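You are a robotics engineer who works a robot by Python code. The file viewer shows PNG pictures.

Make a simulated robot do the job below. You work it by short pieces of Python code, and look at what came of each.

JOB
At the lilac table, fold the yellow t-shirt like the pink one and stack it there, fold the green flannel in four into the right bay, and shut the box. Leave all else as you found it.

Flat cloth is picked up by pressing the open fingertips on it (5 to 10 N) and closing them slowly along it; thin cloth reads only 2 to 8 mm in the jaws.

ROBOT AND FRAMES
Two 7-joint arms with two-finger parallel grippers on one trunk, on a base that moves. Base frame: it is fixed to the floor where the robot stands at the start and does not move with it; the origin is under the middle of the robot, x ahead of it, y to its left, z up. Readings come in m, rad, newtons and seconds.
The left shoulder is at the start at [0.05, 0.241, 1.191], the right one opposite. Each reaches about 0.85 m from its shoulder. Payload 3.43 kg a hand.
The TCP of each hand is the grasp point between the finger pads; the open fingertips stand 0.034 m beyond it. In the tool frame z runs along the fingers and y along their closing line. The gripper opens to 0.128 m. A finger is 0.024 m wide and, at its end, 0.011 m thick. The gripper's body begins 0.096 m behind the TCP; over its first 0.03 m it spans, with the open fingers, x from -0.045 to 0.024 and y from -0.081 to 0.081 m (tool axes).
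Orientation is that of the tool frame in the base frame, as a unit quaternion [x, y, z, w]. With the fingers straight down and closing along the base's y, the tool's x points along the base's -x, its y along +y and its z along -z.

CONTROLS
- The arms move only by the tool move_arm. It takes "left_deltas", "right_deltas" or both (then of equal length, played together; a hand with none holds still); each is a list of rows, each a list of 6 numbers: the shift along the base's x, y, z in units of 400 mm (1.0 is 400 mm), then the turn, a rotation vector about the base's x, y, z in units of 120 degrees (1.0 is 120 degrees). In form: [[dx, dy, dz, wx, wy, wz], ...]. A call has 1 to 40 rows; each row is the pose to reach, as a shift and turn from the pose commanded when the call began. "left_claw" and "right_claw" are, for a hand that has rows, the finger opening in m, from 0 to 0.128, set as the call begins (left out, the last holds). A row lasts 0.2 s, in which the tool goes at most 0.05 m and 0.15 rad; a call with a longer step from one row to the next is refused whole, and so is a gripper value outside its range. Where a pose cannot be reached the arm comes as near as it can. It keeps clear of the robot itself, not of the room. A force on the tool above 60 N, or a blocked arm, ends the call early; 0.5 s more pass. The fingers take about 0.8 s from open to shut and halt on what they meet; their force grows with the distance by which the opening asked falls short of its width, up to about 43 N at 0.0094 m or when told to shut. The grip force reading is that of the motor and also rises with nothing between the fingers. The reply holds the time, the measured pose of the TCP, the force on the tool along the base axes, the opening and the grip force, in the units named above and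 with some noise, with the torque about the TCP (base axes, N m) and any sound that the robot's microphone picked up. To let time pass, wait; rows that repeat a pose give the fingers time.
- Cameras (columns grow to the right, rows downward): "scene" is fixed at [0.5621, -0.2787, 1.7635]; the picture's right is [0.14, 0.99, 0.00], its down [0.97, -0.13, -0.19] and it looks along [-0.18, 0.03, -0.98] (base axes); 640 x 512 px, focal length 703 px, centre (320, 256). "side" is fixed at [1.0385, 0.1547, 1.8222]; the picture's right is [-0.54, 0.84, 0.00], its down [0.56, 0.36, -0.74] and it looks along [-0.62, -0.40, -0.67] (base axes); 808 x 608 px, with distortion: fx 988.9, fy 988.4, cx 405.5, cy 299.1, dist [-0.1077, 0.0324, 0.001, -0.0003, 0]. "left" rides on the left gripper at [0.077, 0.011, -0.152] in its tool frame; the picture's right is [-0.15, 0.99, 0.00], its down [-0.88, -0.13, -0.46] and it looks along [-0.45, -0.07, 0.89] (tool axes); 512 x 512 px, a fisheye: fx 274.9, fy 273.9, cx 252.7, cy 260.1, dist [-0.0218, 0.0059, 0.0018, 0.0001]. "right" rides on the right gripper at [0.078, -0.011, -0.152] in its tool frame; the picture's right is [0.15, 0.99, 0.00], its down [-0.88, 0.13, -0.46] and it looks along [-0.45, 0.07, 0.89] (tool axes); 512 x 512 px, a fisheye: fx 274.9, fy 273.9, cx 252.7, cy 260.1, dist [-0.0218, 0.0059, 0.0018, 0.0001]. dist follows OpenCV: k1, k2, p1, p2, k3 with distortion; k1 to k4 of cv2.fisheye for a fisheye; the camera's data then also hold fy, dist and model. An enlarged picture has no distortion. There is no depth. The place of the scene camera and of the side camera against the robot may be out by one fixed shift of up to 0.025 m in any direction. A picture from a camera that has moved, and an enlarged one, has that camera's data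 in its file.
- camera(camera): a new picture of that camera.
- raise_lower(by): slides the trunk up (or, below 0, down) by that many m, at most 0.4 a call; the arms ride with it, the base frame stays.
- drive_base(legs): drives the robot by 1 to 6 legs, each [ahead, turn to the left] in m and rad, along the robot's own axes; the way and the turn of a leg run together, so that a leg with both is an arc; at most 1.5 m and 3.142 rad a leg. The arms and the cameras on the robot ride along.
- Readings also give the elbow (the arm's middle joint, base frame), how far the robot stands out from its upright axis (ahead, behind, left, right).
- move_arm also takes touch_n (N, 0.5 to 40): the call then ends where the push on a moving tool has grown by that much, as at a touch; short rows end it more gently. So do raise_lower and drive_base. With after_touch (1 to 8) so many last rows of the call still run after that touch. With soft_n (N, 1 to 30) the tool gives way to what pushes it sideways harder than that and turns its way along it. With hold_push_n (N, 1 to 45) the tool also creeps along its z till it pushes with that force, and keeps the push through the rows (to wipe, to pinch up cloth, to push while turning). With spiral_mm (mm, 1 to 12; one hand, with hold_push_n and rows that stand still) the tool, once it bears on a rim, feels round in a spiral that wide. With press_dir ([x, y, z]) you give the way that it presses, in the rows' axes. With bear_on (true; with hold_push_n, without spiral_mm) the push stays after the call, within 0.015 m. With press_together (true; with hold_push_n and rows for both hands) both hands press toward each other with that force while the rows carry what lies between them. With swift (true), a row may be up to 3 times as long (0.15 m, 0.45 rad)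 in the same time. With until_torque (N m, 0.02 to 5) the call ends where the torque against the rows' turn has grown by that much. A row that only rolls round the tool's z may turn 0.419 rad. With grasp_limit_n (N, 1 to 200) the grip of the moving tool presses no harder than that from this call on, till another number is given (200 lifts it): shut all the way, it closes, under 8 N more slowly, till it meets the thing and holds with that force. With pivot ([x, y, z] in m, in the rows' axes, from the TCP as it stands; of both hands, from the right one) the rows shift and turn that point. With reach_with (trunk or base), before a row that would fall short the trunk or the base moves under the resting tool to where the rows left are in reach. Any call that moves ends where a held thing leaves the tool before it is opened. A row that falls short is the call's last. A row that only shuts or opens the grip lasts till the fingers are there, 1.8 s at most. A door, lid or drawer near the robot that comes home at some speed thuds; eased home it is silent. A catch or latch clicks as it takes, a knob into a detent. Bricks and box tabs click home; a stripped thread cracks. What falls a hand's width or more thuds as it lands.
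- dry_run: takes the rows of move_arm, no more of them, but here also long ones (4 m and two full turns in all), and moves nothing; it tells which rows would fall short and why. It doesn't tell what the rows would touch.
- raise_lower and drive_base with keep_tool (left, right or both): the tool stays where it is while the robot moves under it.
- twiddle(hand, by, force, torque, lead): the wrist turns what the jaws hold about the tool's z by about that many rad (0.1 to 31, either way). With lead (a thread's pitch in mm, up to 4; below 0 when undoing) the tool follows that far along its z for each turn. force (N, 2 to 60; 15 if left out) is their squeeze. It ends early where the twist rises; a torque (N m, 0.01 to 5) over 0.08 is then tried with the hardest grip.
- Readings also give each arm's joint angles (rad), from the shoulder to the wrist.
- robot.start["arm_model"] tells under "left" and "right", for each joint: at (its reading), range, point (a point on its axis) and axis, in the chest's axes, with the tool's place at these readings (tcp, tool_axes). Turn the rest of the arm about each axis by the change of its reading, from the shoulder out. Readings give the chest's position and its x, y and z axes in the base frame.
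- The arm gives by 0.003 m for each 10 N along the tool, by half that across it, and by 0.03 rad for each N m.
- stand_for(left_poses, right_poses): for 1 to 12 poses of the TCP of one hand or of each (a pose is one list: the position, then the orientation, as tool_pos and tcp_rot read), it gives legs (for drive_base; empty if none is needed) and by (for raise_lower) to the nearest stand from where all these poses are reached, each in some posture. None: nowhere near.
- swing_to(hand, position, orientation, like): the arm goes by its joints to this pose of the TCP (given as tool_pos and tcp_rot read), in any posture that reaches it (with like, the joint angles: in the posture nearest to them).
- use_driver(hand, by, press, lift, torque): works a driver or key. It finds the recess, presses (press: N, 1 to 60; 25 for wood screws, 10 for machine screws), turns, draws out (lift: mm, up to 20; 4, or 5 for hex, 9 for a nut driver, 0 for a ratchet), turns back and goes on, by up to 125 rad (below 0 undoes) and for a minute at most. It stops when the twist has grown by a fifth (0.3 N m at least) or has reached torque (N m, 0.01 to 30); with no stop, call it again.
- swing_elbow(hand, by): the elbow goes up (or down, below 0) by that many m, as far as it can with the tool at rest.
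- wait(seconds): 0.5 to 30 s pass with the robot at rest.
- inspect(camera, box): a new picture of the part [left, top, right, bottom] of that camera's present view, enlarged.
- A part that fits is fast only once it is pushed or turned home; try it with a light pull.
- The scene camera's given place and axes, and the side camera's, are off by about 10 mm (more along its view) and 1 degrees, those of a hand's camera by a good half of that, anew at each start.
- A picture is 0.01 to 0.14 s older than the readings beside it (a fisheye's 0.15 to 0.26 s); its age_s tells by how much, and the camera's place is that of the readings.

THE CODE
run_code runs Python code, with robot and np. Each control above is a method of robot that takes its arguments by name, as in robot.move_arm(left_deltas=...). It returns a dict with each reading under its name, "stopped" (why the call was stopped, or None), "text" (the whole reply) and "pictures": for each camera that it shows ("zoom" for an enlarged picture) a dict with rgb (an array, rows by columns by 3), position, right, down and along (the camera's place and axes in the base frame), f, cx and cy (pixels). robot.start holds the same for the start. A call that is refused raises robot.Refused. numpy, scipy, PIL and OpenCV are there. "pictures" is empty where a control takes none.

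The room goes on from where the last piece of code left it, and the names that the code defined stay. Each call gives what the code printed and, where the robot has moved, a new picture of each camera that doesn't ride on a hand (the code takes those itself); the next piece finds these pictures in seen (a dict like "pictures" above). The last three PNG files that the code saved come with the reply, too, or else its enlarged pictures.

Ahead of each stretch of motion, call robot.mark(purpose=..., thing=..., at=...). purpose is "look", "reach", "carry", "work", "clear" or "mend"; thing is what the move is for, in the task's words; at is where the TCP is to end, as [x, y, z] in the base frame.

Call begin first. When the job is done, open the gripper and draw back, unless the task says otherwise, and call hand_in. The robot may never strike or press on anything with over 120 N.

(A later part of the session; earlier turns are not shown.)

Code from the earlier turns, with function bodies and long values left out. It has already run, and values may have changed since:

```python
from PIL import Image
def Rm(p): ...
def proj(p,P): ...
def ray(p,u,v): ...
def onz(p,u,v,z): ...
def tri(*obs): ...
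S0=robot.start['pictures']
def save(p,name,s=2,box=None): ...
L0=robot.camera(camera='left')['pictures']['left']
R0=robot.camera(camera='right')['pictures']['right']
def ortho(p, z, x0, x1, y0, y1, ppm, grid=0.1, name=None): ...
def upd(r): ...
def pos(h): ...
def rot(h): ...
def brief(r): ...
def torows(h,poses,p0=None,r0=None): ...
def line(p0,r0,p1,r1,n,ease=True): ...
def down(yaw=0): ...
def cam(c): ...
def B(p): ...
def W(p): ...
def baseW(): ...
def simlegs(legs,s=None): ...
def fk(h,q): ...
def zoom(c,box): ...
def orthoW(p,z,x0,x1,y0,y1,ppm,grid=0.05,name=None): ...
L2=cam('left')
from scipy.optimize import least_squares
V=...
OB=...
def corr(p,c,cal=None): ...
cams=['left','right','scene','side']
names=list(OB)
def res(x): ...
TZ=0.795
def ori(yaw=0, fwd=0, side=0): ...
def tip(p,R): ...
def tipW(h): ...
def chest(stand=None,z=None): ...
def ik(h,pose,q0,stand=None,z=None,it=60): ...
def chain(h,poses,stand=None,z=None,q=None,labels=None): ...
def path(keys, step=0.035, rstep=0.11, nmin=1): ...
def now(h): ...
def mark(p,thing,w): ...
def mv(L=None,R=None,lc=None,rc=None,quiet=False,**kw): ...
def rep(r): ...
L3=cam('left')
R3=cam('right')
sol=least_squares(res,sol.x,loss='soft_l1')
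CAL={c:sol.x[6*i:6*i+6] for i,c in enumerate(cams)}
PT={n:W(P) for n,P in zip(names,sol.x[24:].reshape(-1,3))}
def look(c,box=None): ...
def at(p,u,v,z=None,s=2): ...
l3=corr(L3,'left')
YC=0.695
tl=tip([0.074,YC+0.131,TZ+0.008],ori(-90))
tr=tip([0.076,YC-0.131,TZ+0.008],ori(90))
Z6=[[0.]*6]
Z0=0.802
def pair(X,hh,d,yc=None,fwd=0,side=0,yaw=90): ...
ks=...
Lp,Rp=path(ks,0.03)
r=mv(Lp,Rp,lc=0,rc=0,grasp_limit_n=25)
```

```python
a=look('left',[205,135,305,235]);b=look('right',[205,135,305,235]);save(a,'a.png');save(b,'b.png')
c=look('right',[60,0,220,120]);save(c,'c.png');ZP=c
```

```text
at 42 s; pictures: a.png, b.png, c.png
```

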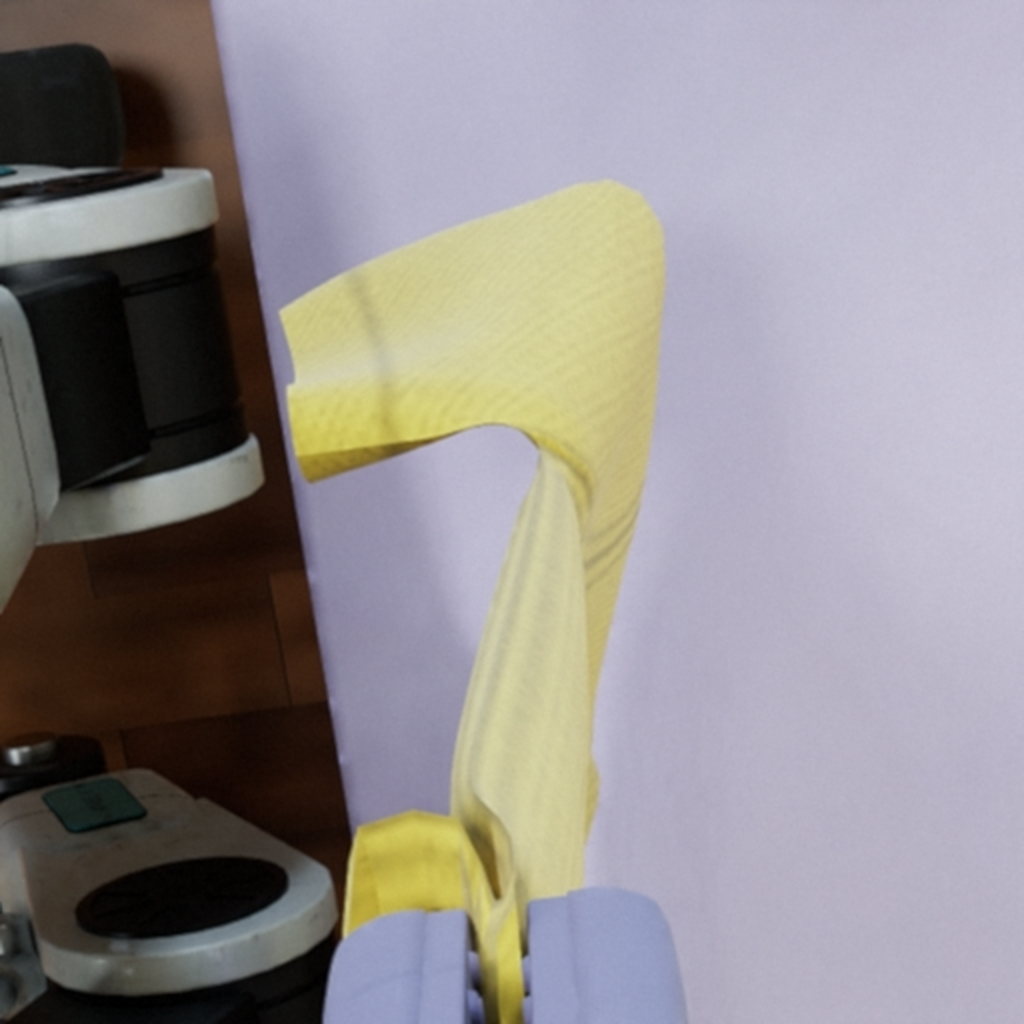

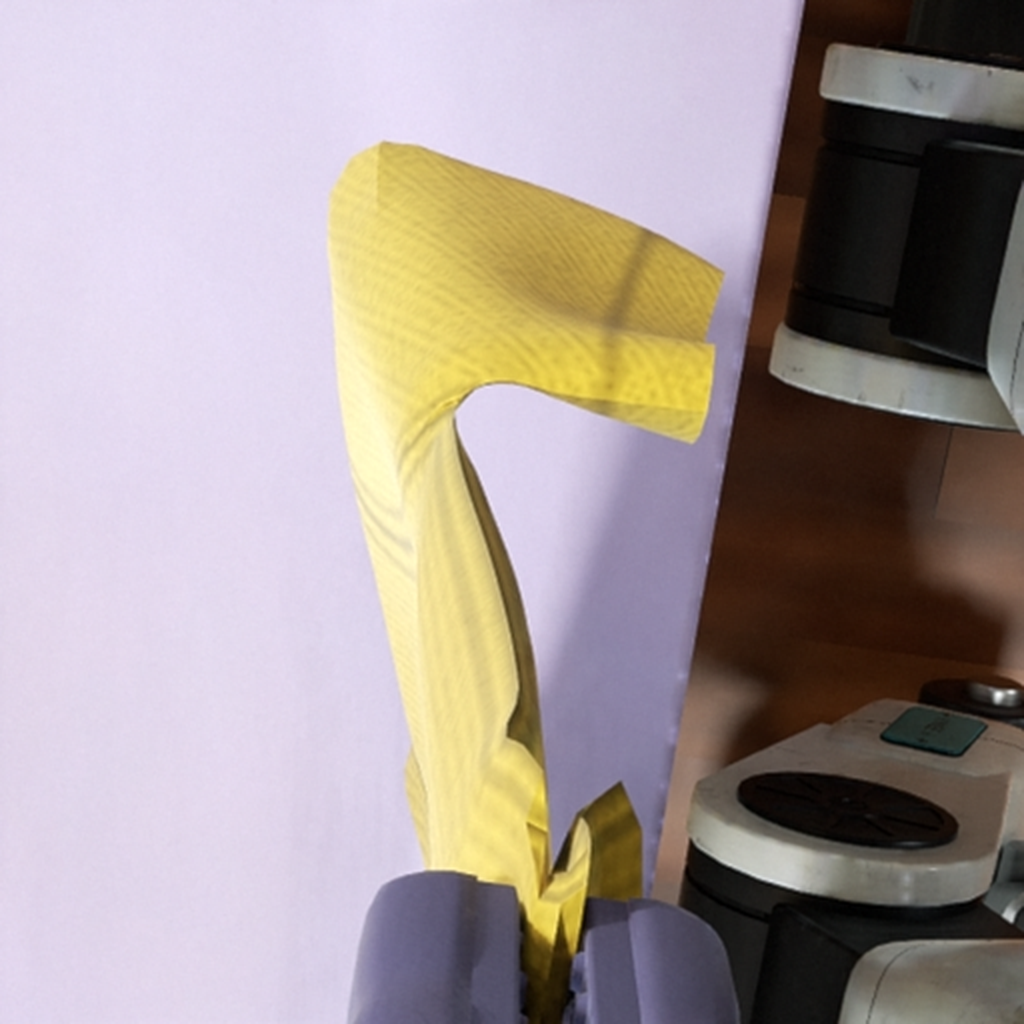

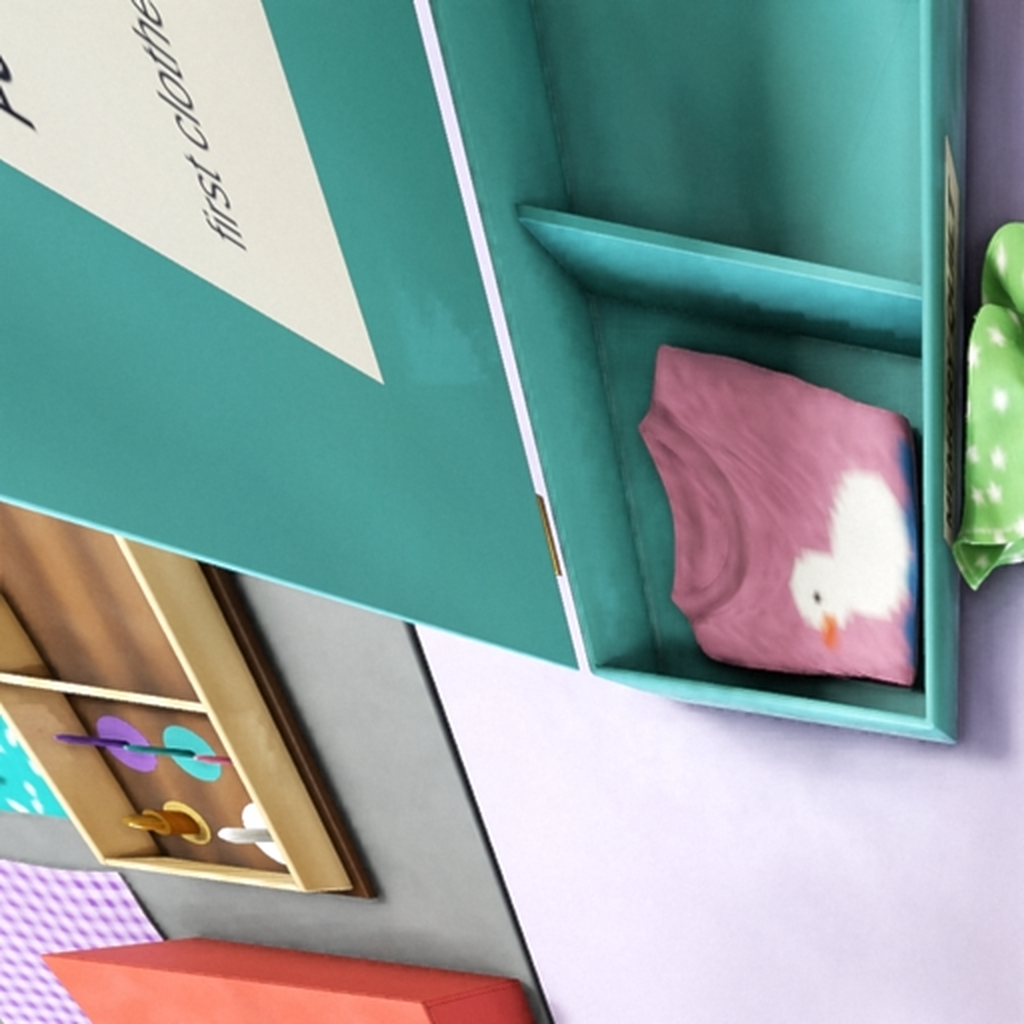

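```python
mark('work','yellow t-shirt: turn it face down',[0.43,YC+0.131,Z0+0.045])
ks=[(now('left'),now('right')),pair(0.055,0.368,0.131),pair(0.085,0.345,0.131),pair(0.13,0.305,0.131),pair(0.25,0.195,0.131,fwd=3),pair(0.36,0.08,0.131,fwd=8),pair(0.405,0.035,0.131,fwd=10),pair(0.42,0.018,0.131,fwd=10),pair(0.428,0.010,0.131,fwd=10)]
Lp,Rp=path(ks,0.024);print(len(Lp))
print(robot.dry_run(left_deltas=torows('left',Lp),right_deltas=torows('right',Rp))['text'])
r=mv(Lp,Rp)
a=look('left');b=look('right');save(a,'a.png');save(b,'b.png')
def both(a,b,z,x0,x1,y0,y1,ppm,name,grid=0.05):
    A=orthoW(a,z,x0,x1,y0,y1,ppm,grid);Bq=orthoW(b,z,x0,x1,y0,y1,ppm,grid)
    I=Image.new('RGB',(A.width*2+10,A.height));I.paste(A,(0,0));I.paste(Bq,(A.width+10,0));I.save(name)
both(a,b,0.802,0,0.55,0.42,0.98,1300,'c.png')
```

```text
25
every row is in reach
t 47.2 stopped None base [-0.203  0.669  0.305] chest z 1.1909
   left tip [0.4274 0.8262 0.8123] F [0.6 0.5 2.8] w 0.0035 g 25.8 q [ 1.46  0.35 -1.77  1.04  1.48 -1.18 -0.83]
   right tip [0.4276 0.5637 0.8107] F [-1.8 -1.2  1.7] w 0.0035 g 27.0 q [ 1.44  0.23 -1.75  0.98  1.46 -1.21 -0.78]
   * left joints allow a turn about the tool's z of [2.094, -3.84]
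   * right joints allow a turn about the tool's z of [3.84, -2.094]
at 47 s; pictures: scene, side, a.png, b.png, c.png
```

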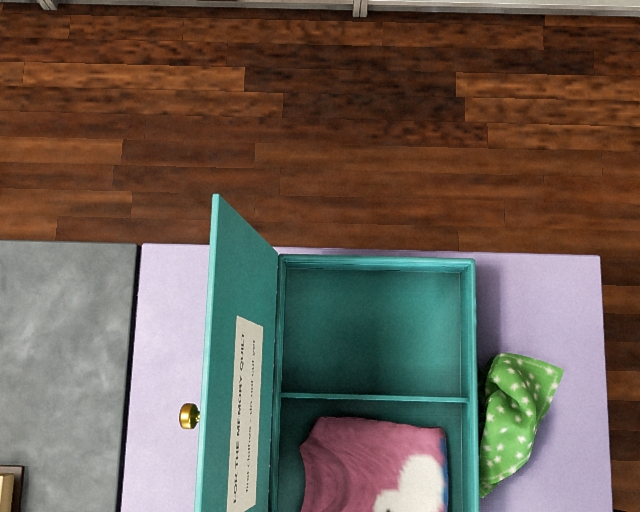

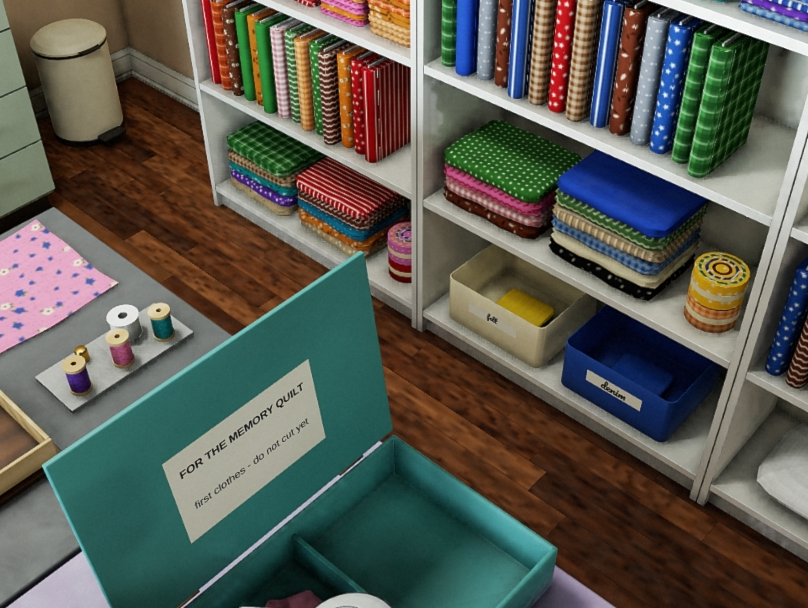

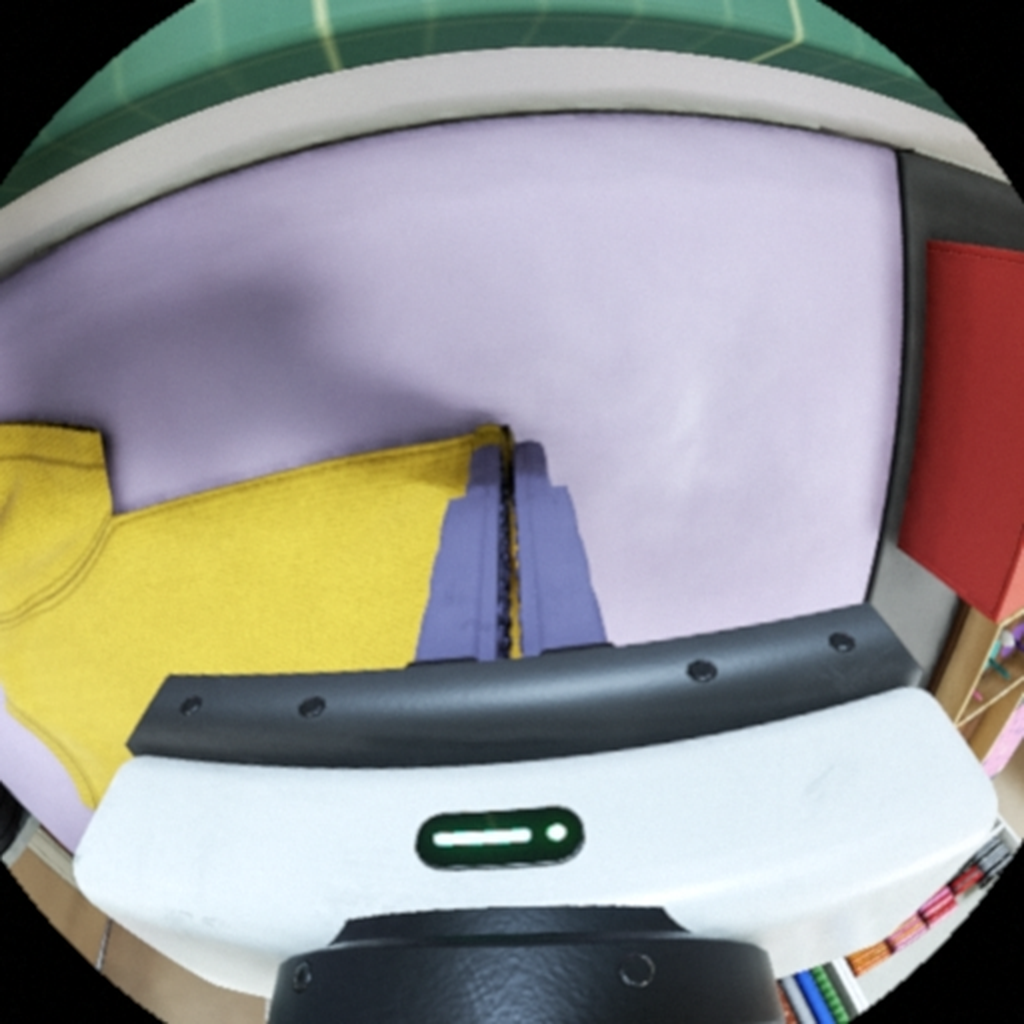

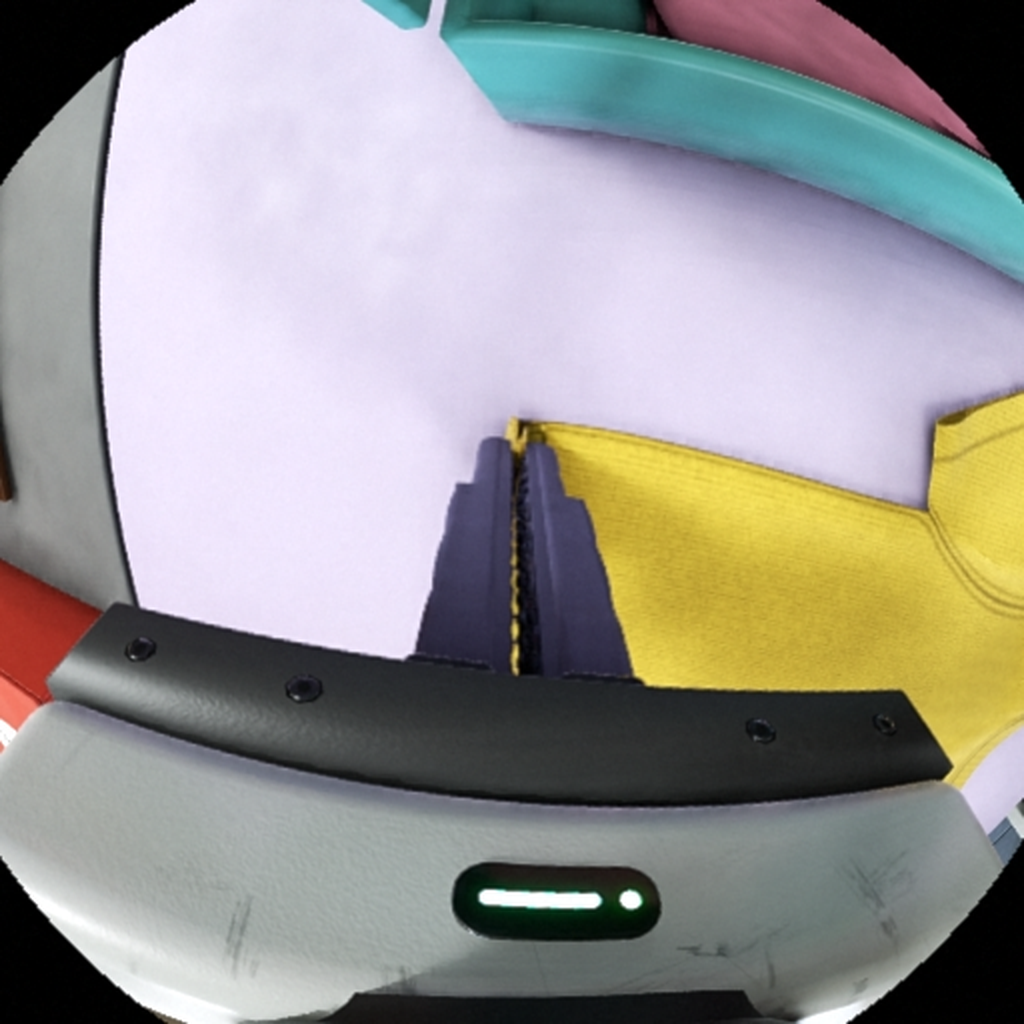

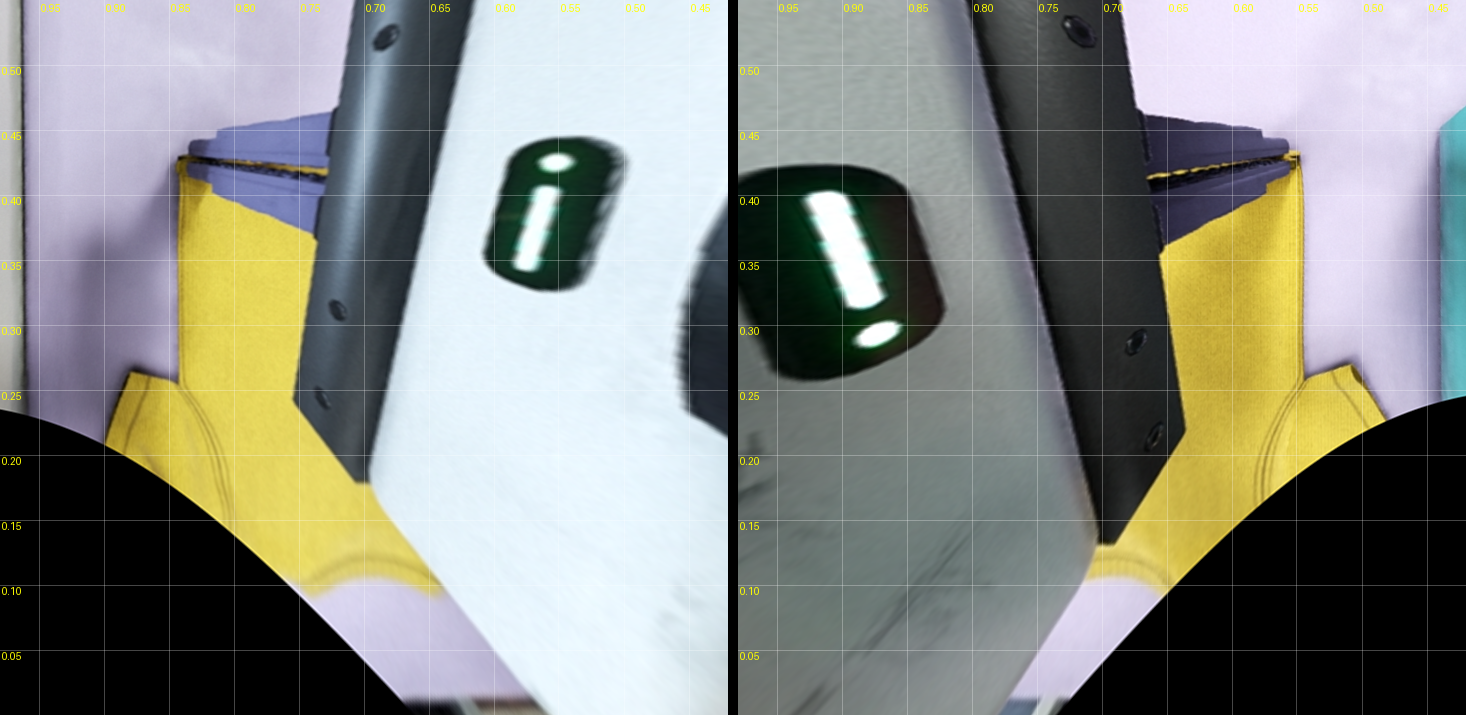

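```python
mark('clear','hem of the yellow t-shirt',[0.445,YC+0.131,Z0+0.047])
Lp,Rp=path([(now('left'),now('right')),pair(0.432,0.011,0.131,fwd=10),pair(0.438,0.012,0.131,fwd=11),pair(0.445,0.013,0.131,fwd=12)],0.024)
r=mv(Lp,Rp,lc=0.04,rc=0.04)
a=look('left',[150,150,350,350]);b=look('right',[160,150,360,350]);save(a,'a.png');save(b,'b.png')
```

```text
t 48.3 stopped None base [-0.203  0.669  0.305] chest z 1.1908
   left tip [0.4456 0.8265 0.8146] F [-0.   1.2  1.8] w 0.0394 g 0.0 q [ 1.45  0.32 -1.76  0.98  1.46 -1.16 -0.86]
   right tip [0.4455 0.564  0.8159] F [-1.4  0.4 -0.5] w 0.0394 g 0.0 q [ 1.44  0.21 -1.74  0.92  1.44 -1.18 -0.8 ]
   * left joints allow a turn about the tool's z of [2.094, -3.84]
   * right joints allow a turn about the tool's z of [3.84, -2.094]
at 48 s; pictures: scene, side, a.png, b.png
```

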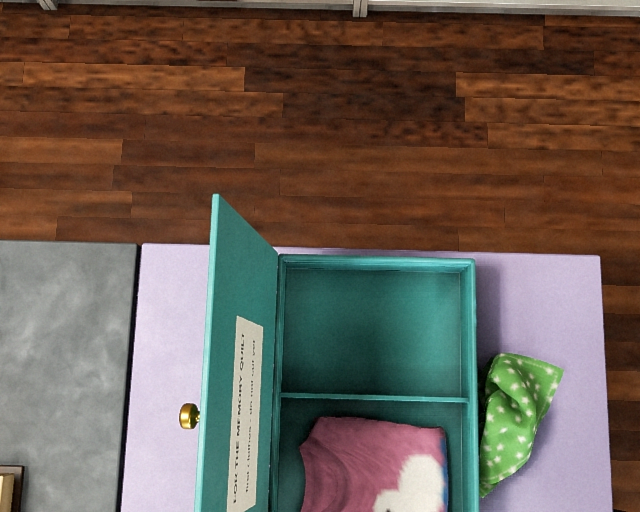

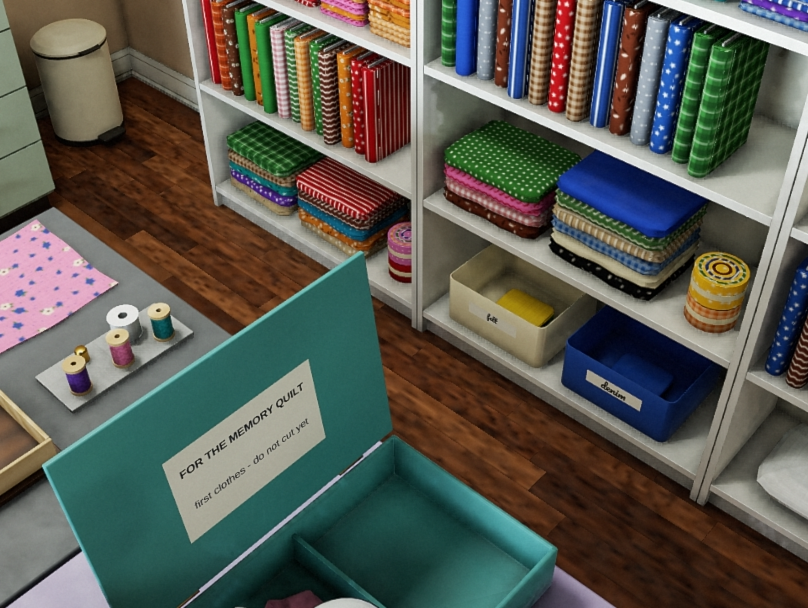

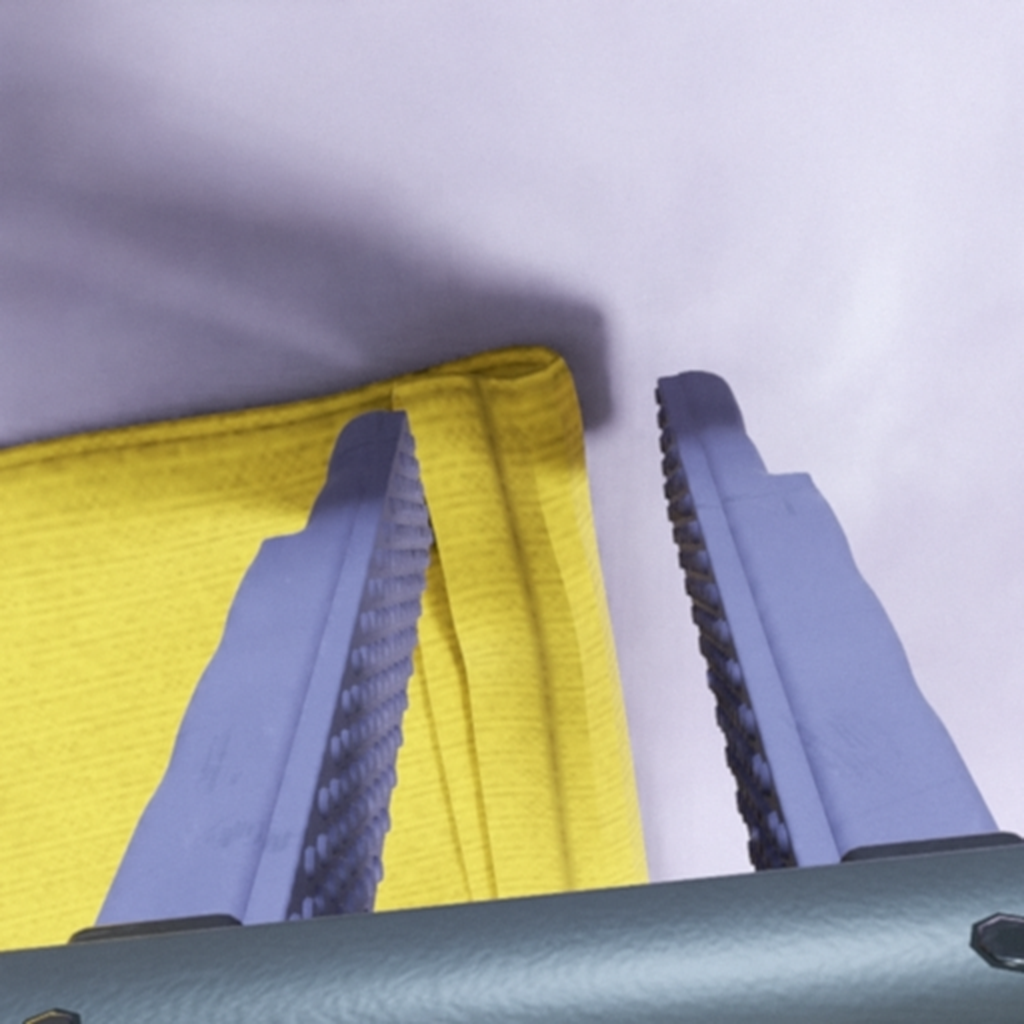

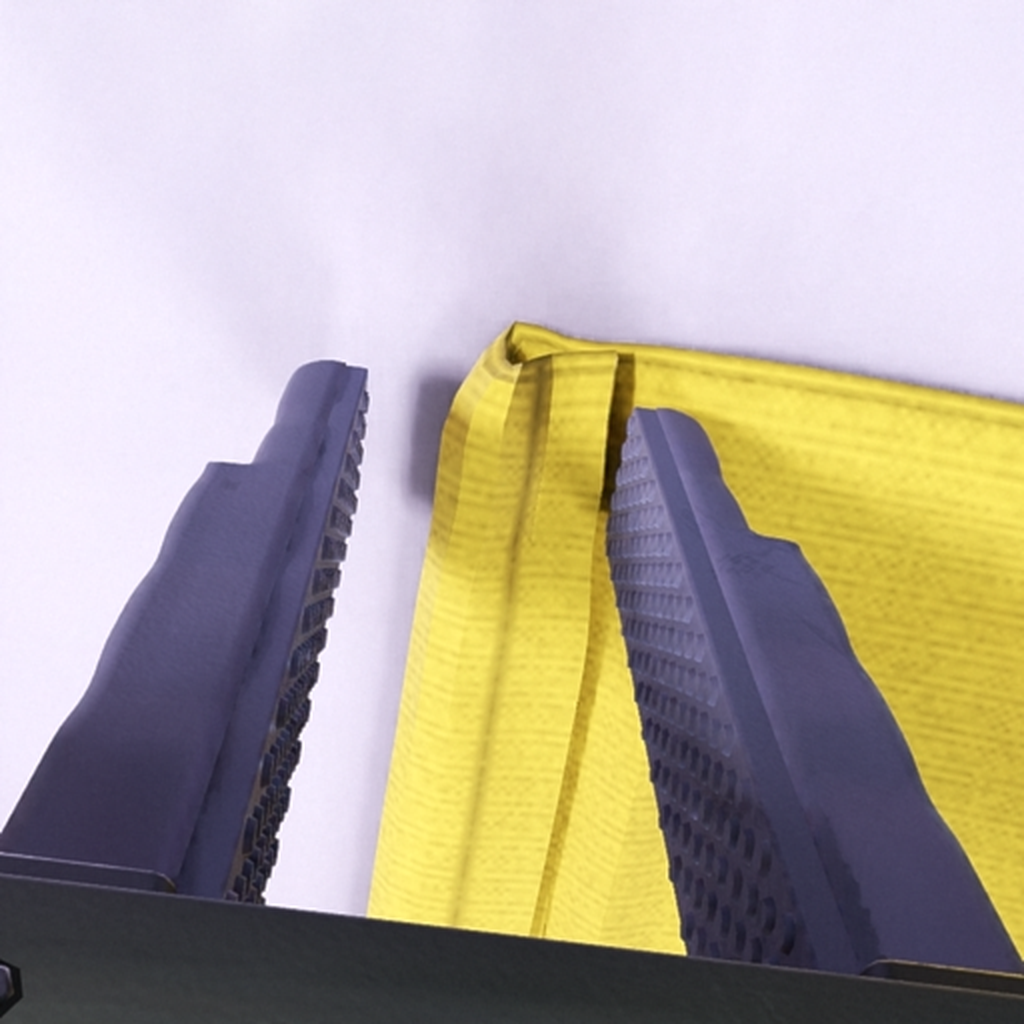

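```python
sd=corr(S0['side'],'side');sc=corr(S0['scene'],'scene');l0=corr(L0,'left');r0=corr(R0,'right')
print('pelvis bottom',tri((sd,700,466),(sc,445,55)))
print('hip screw',tri((sd,646,327),(l0,216,32),(sc,433,24)))
print('hip lower edge mid',tri((sd,715,408),(sc,455,36)))
print('knee seam',tri((sd,590,482),(sc,363,90)))
save(S0['side'],'a.png',3,(520,230,808,608))
l3=corr(L3,'left');r3=corr(R3,'right')
# rays grazing the body's front, seen from the side hands: X where the ray is at table height
for p,uvs in((l3,[(305,620),(270,505),(355,400),(275,668)]),(r3,[(755,490),(680,350),(620,570),(800,560)])):
    print([np.round(at(p,u,v,0.78),3) for u,v in uvs])
```

```text
pelvis bottom (array([0.0097, 0.0186, 0.6381]), [0.0027, 0.0027])
hip screw (array([ 0.1379, -0.0781,  0.9855]), [0.0029, 0.0006, 0.0023])
hip lower edge mid (array([0.0459, 0.0095, 0.792 ]), [0.0101, 0.0101])
knee seam (array([ 0.0128, -0.1305,  0.5099]), [0.0214, 0.0214])
[array([-0.12 ,  0.657,  0.78 ]), array([-0.114,  0.765,  0.78 ]), array([-0.028,  0.832,  0.78 ]), array([-0.172,  0.604,  0.78 ])]
[array([-0.108,  0.611,  0.78 ]), array([-0.026,  0.526,  0.78 ]), array([-0.023,  0.689,  0.78 ]), array([-0.171,  0.662,  0.78 ])]
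at 48 s; pictures: a.png
```

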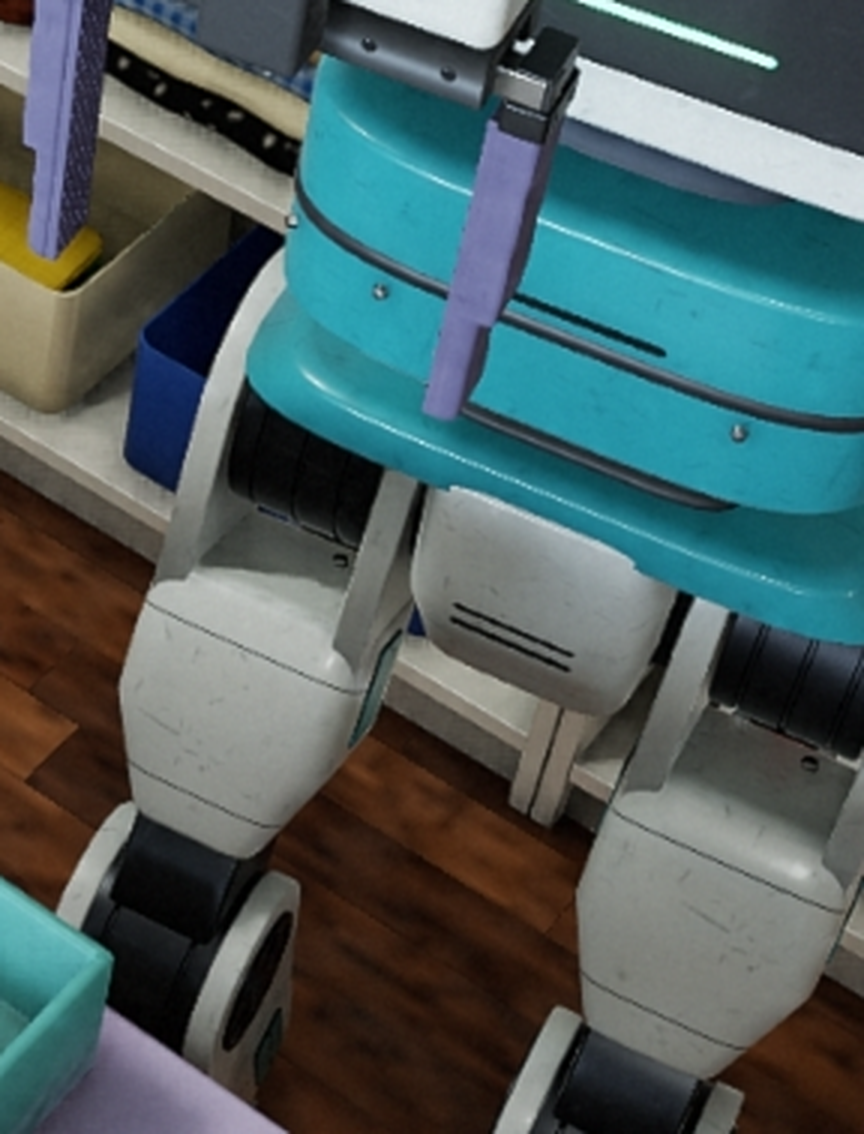

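```python
mark('work','hem of the yellow t-shirt: brush flat',[0.505,YC+0.131,Z0+0.04])
r=upd(robot.drive_base(legs=[[0.055,0]],keep_tool='both'));rep(r)
ks=[(now('left'),now('right')),pair(0.441,0.007,0.131,fwd=7),pair(0.442,0.0045,0.131,fwd=4),pair(0.46,0.0045,0.131,fwd=4),pair(0.482,0.0045,0.131,fwd=4)]
Lp,Rp=path(ks,0.01)
print(robot.dry_run(left_deltas=torows('left',Lp),right_deltas=torows('right',Rp))['text'])
r=mv(Lp,Rp)
a=look('left',[150,150,350,350]);b=look('right',[160,150,360,350]);save(a,'a.png');save(b,'b.png')
```

```text
t 49.9 stopped None base [-0.14   0.668  0.477] chest z 1.1896
   left tip [0.4456 0.8267 0.8145] F [0.7 1.7 0.1] w 0.0394 g 0.1 q [ 1.5   0.47 -1.82  1.34  1.39 -1.15 -0.63]
   right tip [0.4462 0.5651 0.8159] F [ 0.2 -0.6  0. ] w 0.0394 g 0.0 q [ 1.48  0.35 -1.79  1.29  1.38 -1.19 -0.56]
every row is in reach
t 52.3 stopped None base [-0.14   0.668  0.477] chest z 1.1896
   left tip [0.4822 0.8262 0.8067] F [1.  2.1 1.8] w 0.0394 g 0.1 q [ 1.44  0.25 -1.73  0.82  1.57 -1.27 -0.98]
   right tip [0.4821 0.564  0.8067] F [ 0.1 -2.1 -0.1] w 0.0394 g 0.1 q [ 1.42  0.14 -1.71  0.75  1.54 -1.3  -0.93]
   * left joints allow a turn about the tool's z of [1.92, -4.014]
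   * right joints allow a turn about the tool's z of [3.84, -1.92]
at 52 s; pictures: scene, side, a.png, b.png
```

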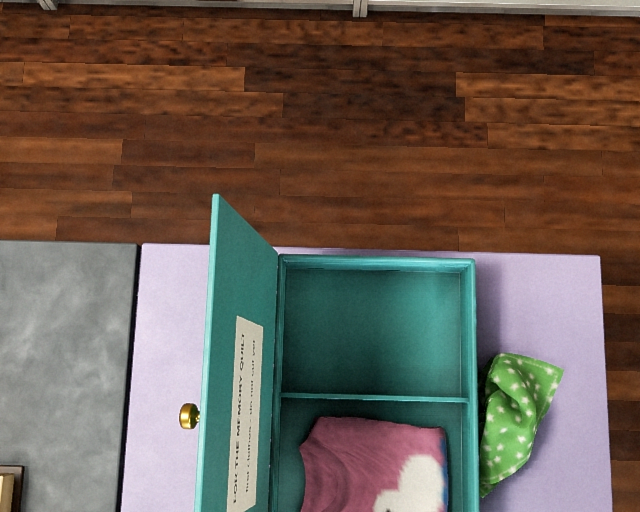

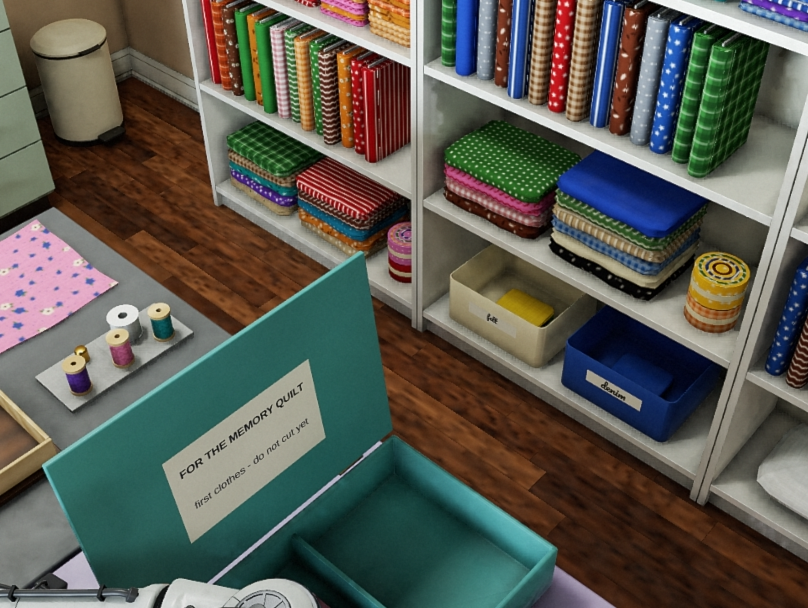

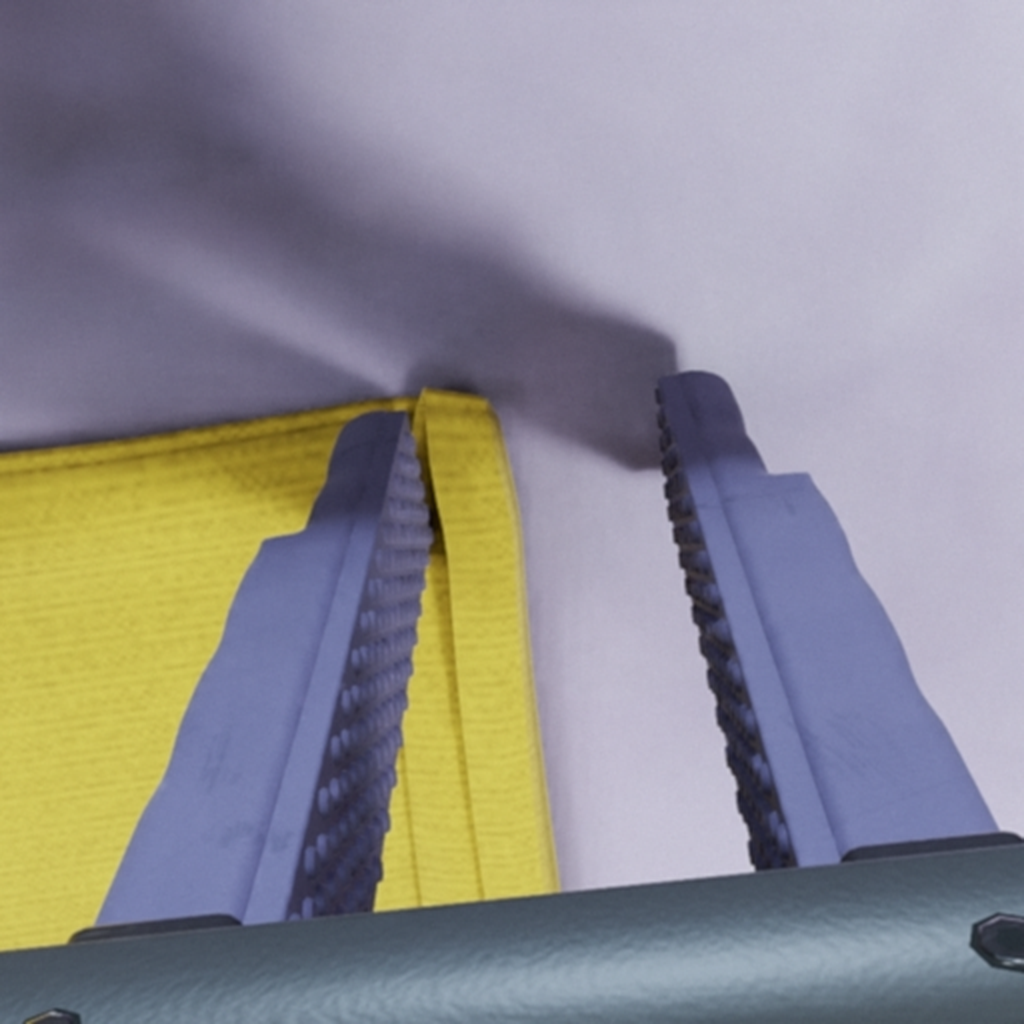

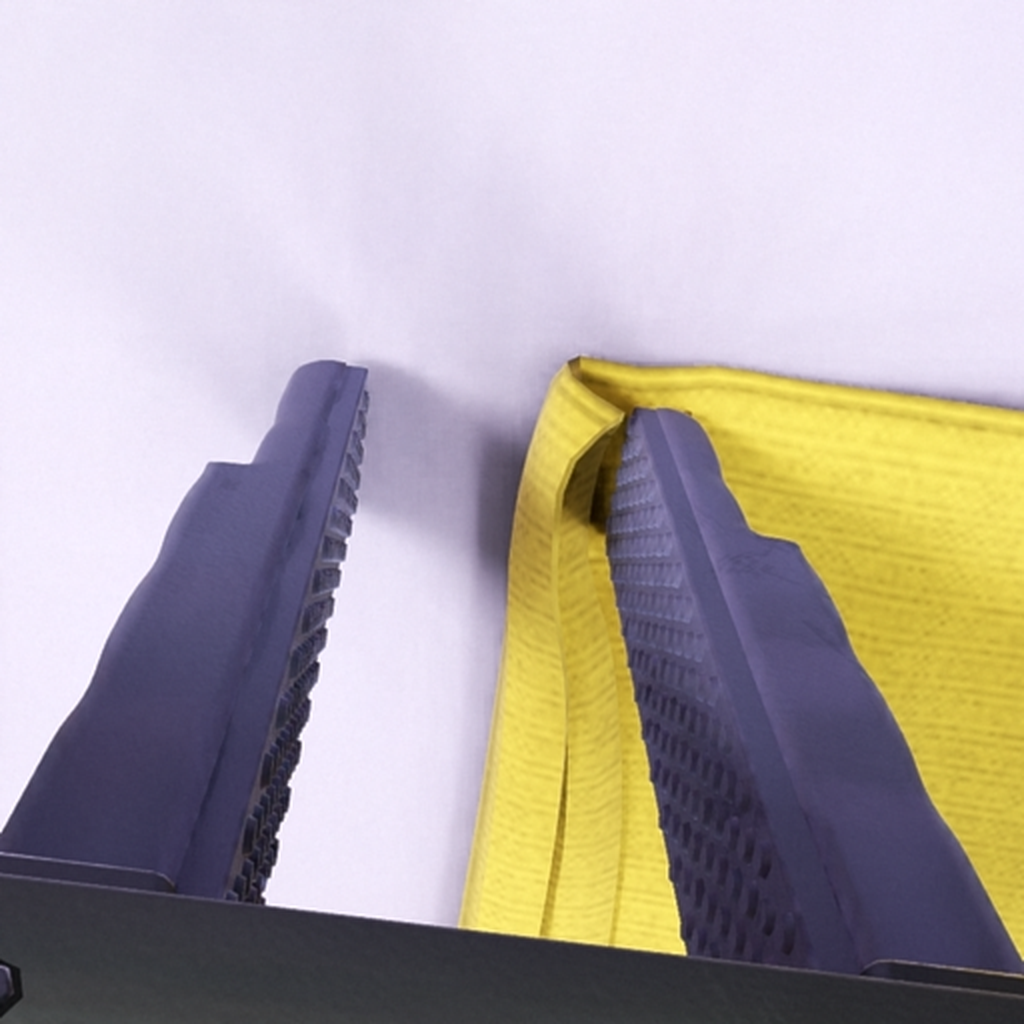

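```python
ks=[(now('left'),now('right')),pair(0.497,0.0052,0.131,fwd=7),pair(0.513,0.006,0.131,fwd=10)]
Lp,Rp=path(ks,0.009)
L2_,R2_=path([ks[-1],pair(0.52,0.02,0.131,fwd=13),pair(0.50,0.07,0.131,fwd=16,yaw=80),pair(0.44,0.14,0.135,fwd=16,yaw=60)],0.035)
Lp+=L2_;Rp+=R2_
print(robot.dry_run(left_deltas=torows('left',Lp),right_deltas=torows('right',Rp))['text'])
r=mv(Lp,Rp)
a=look('left');b=look('right');save(a,'a.png');save(b,'b.png');both(a,b,0.802,0,0.55,0.42,0.98,1300,'c.png')
```

```text
every row is in reach
t 55.1 stopped None base [-0.14   0.668  0.477] chest z 1.1893
   left tip [0.4402 0.8308 0.9421] F [ 1.3 -0.2  0.5] w 0.0394 g 0.0 q [ 1.72  0.56 -1.74  1.52  1.47 -1.33 -0.06]
   right tip [0.4399 0.5598 0.9423] F [ 2.  -0.4 -1. ] w 0.0394 g 0.1 q [ 1.7   0.45 -1.72  1.49  1.45 -1.35  0.01]
   * left joints allow a turn about the tool's z of [2.793, -3.142]
   * right joints allow a turn about the tool's z of [2.967, -2.967]
at 55 s; pictures: scene, side, a.png, b.png, c.png
```

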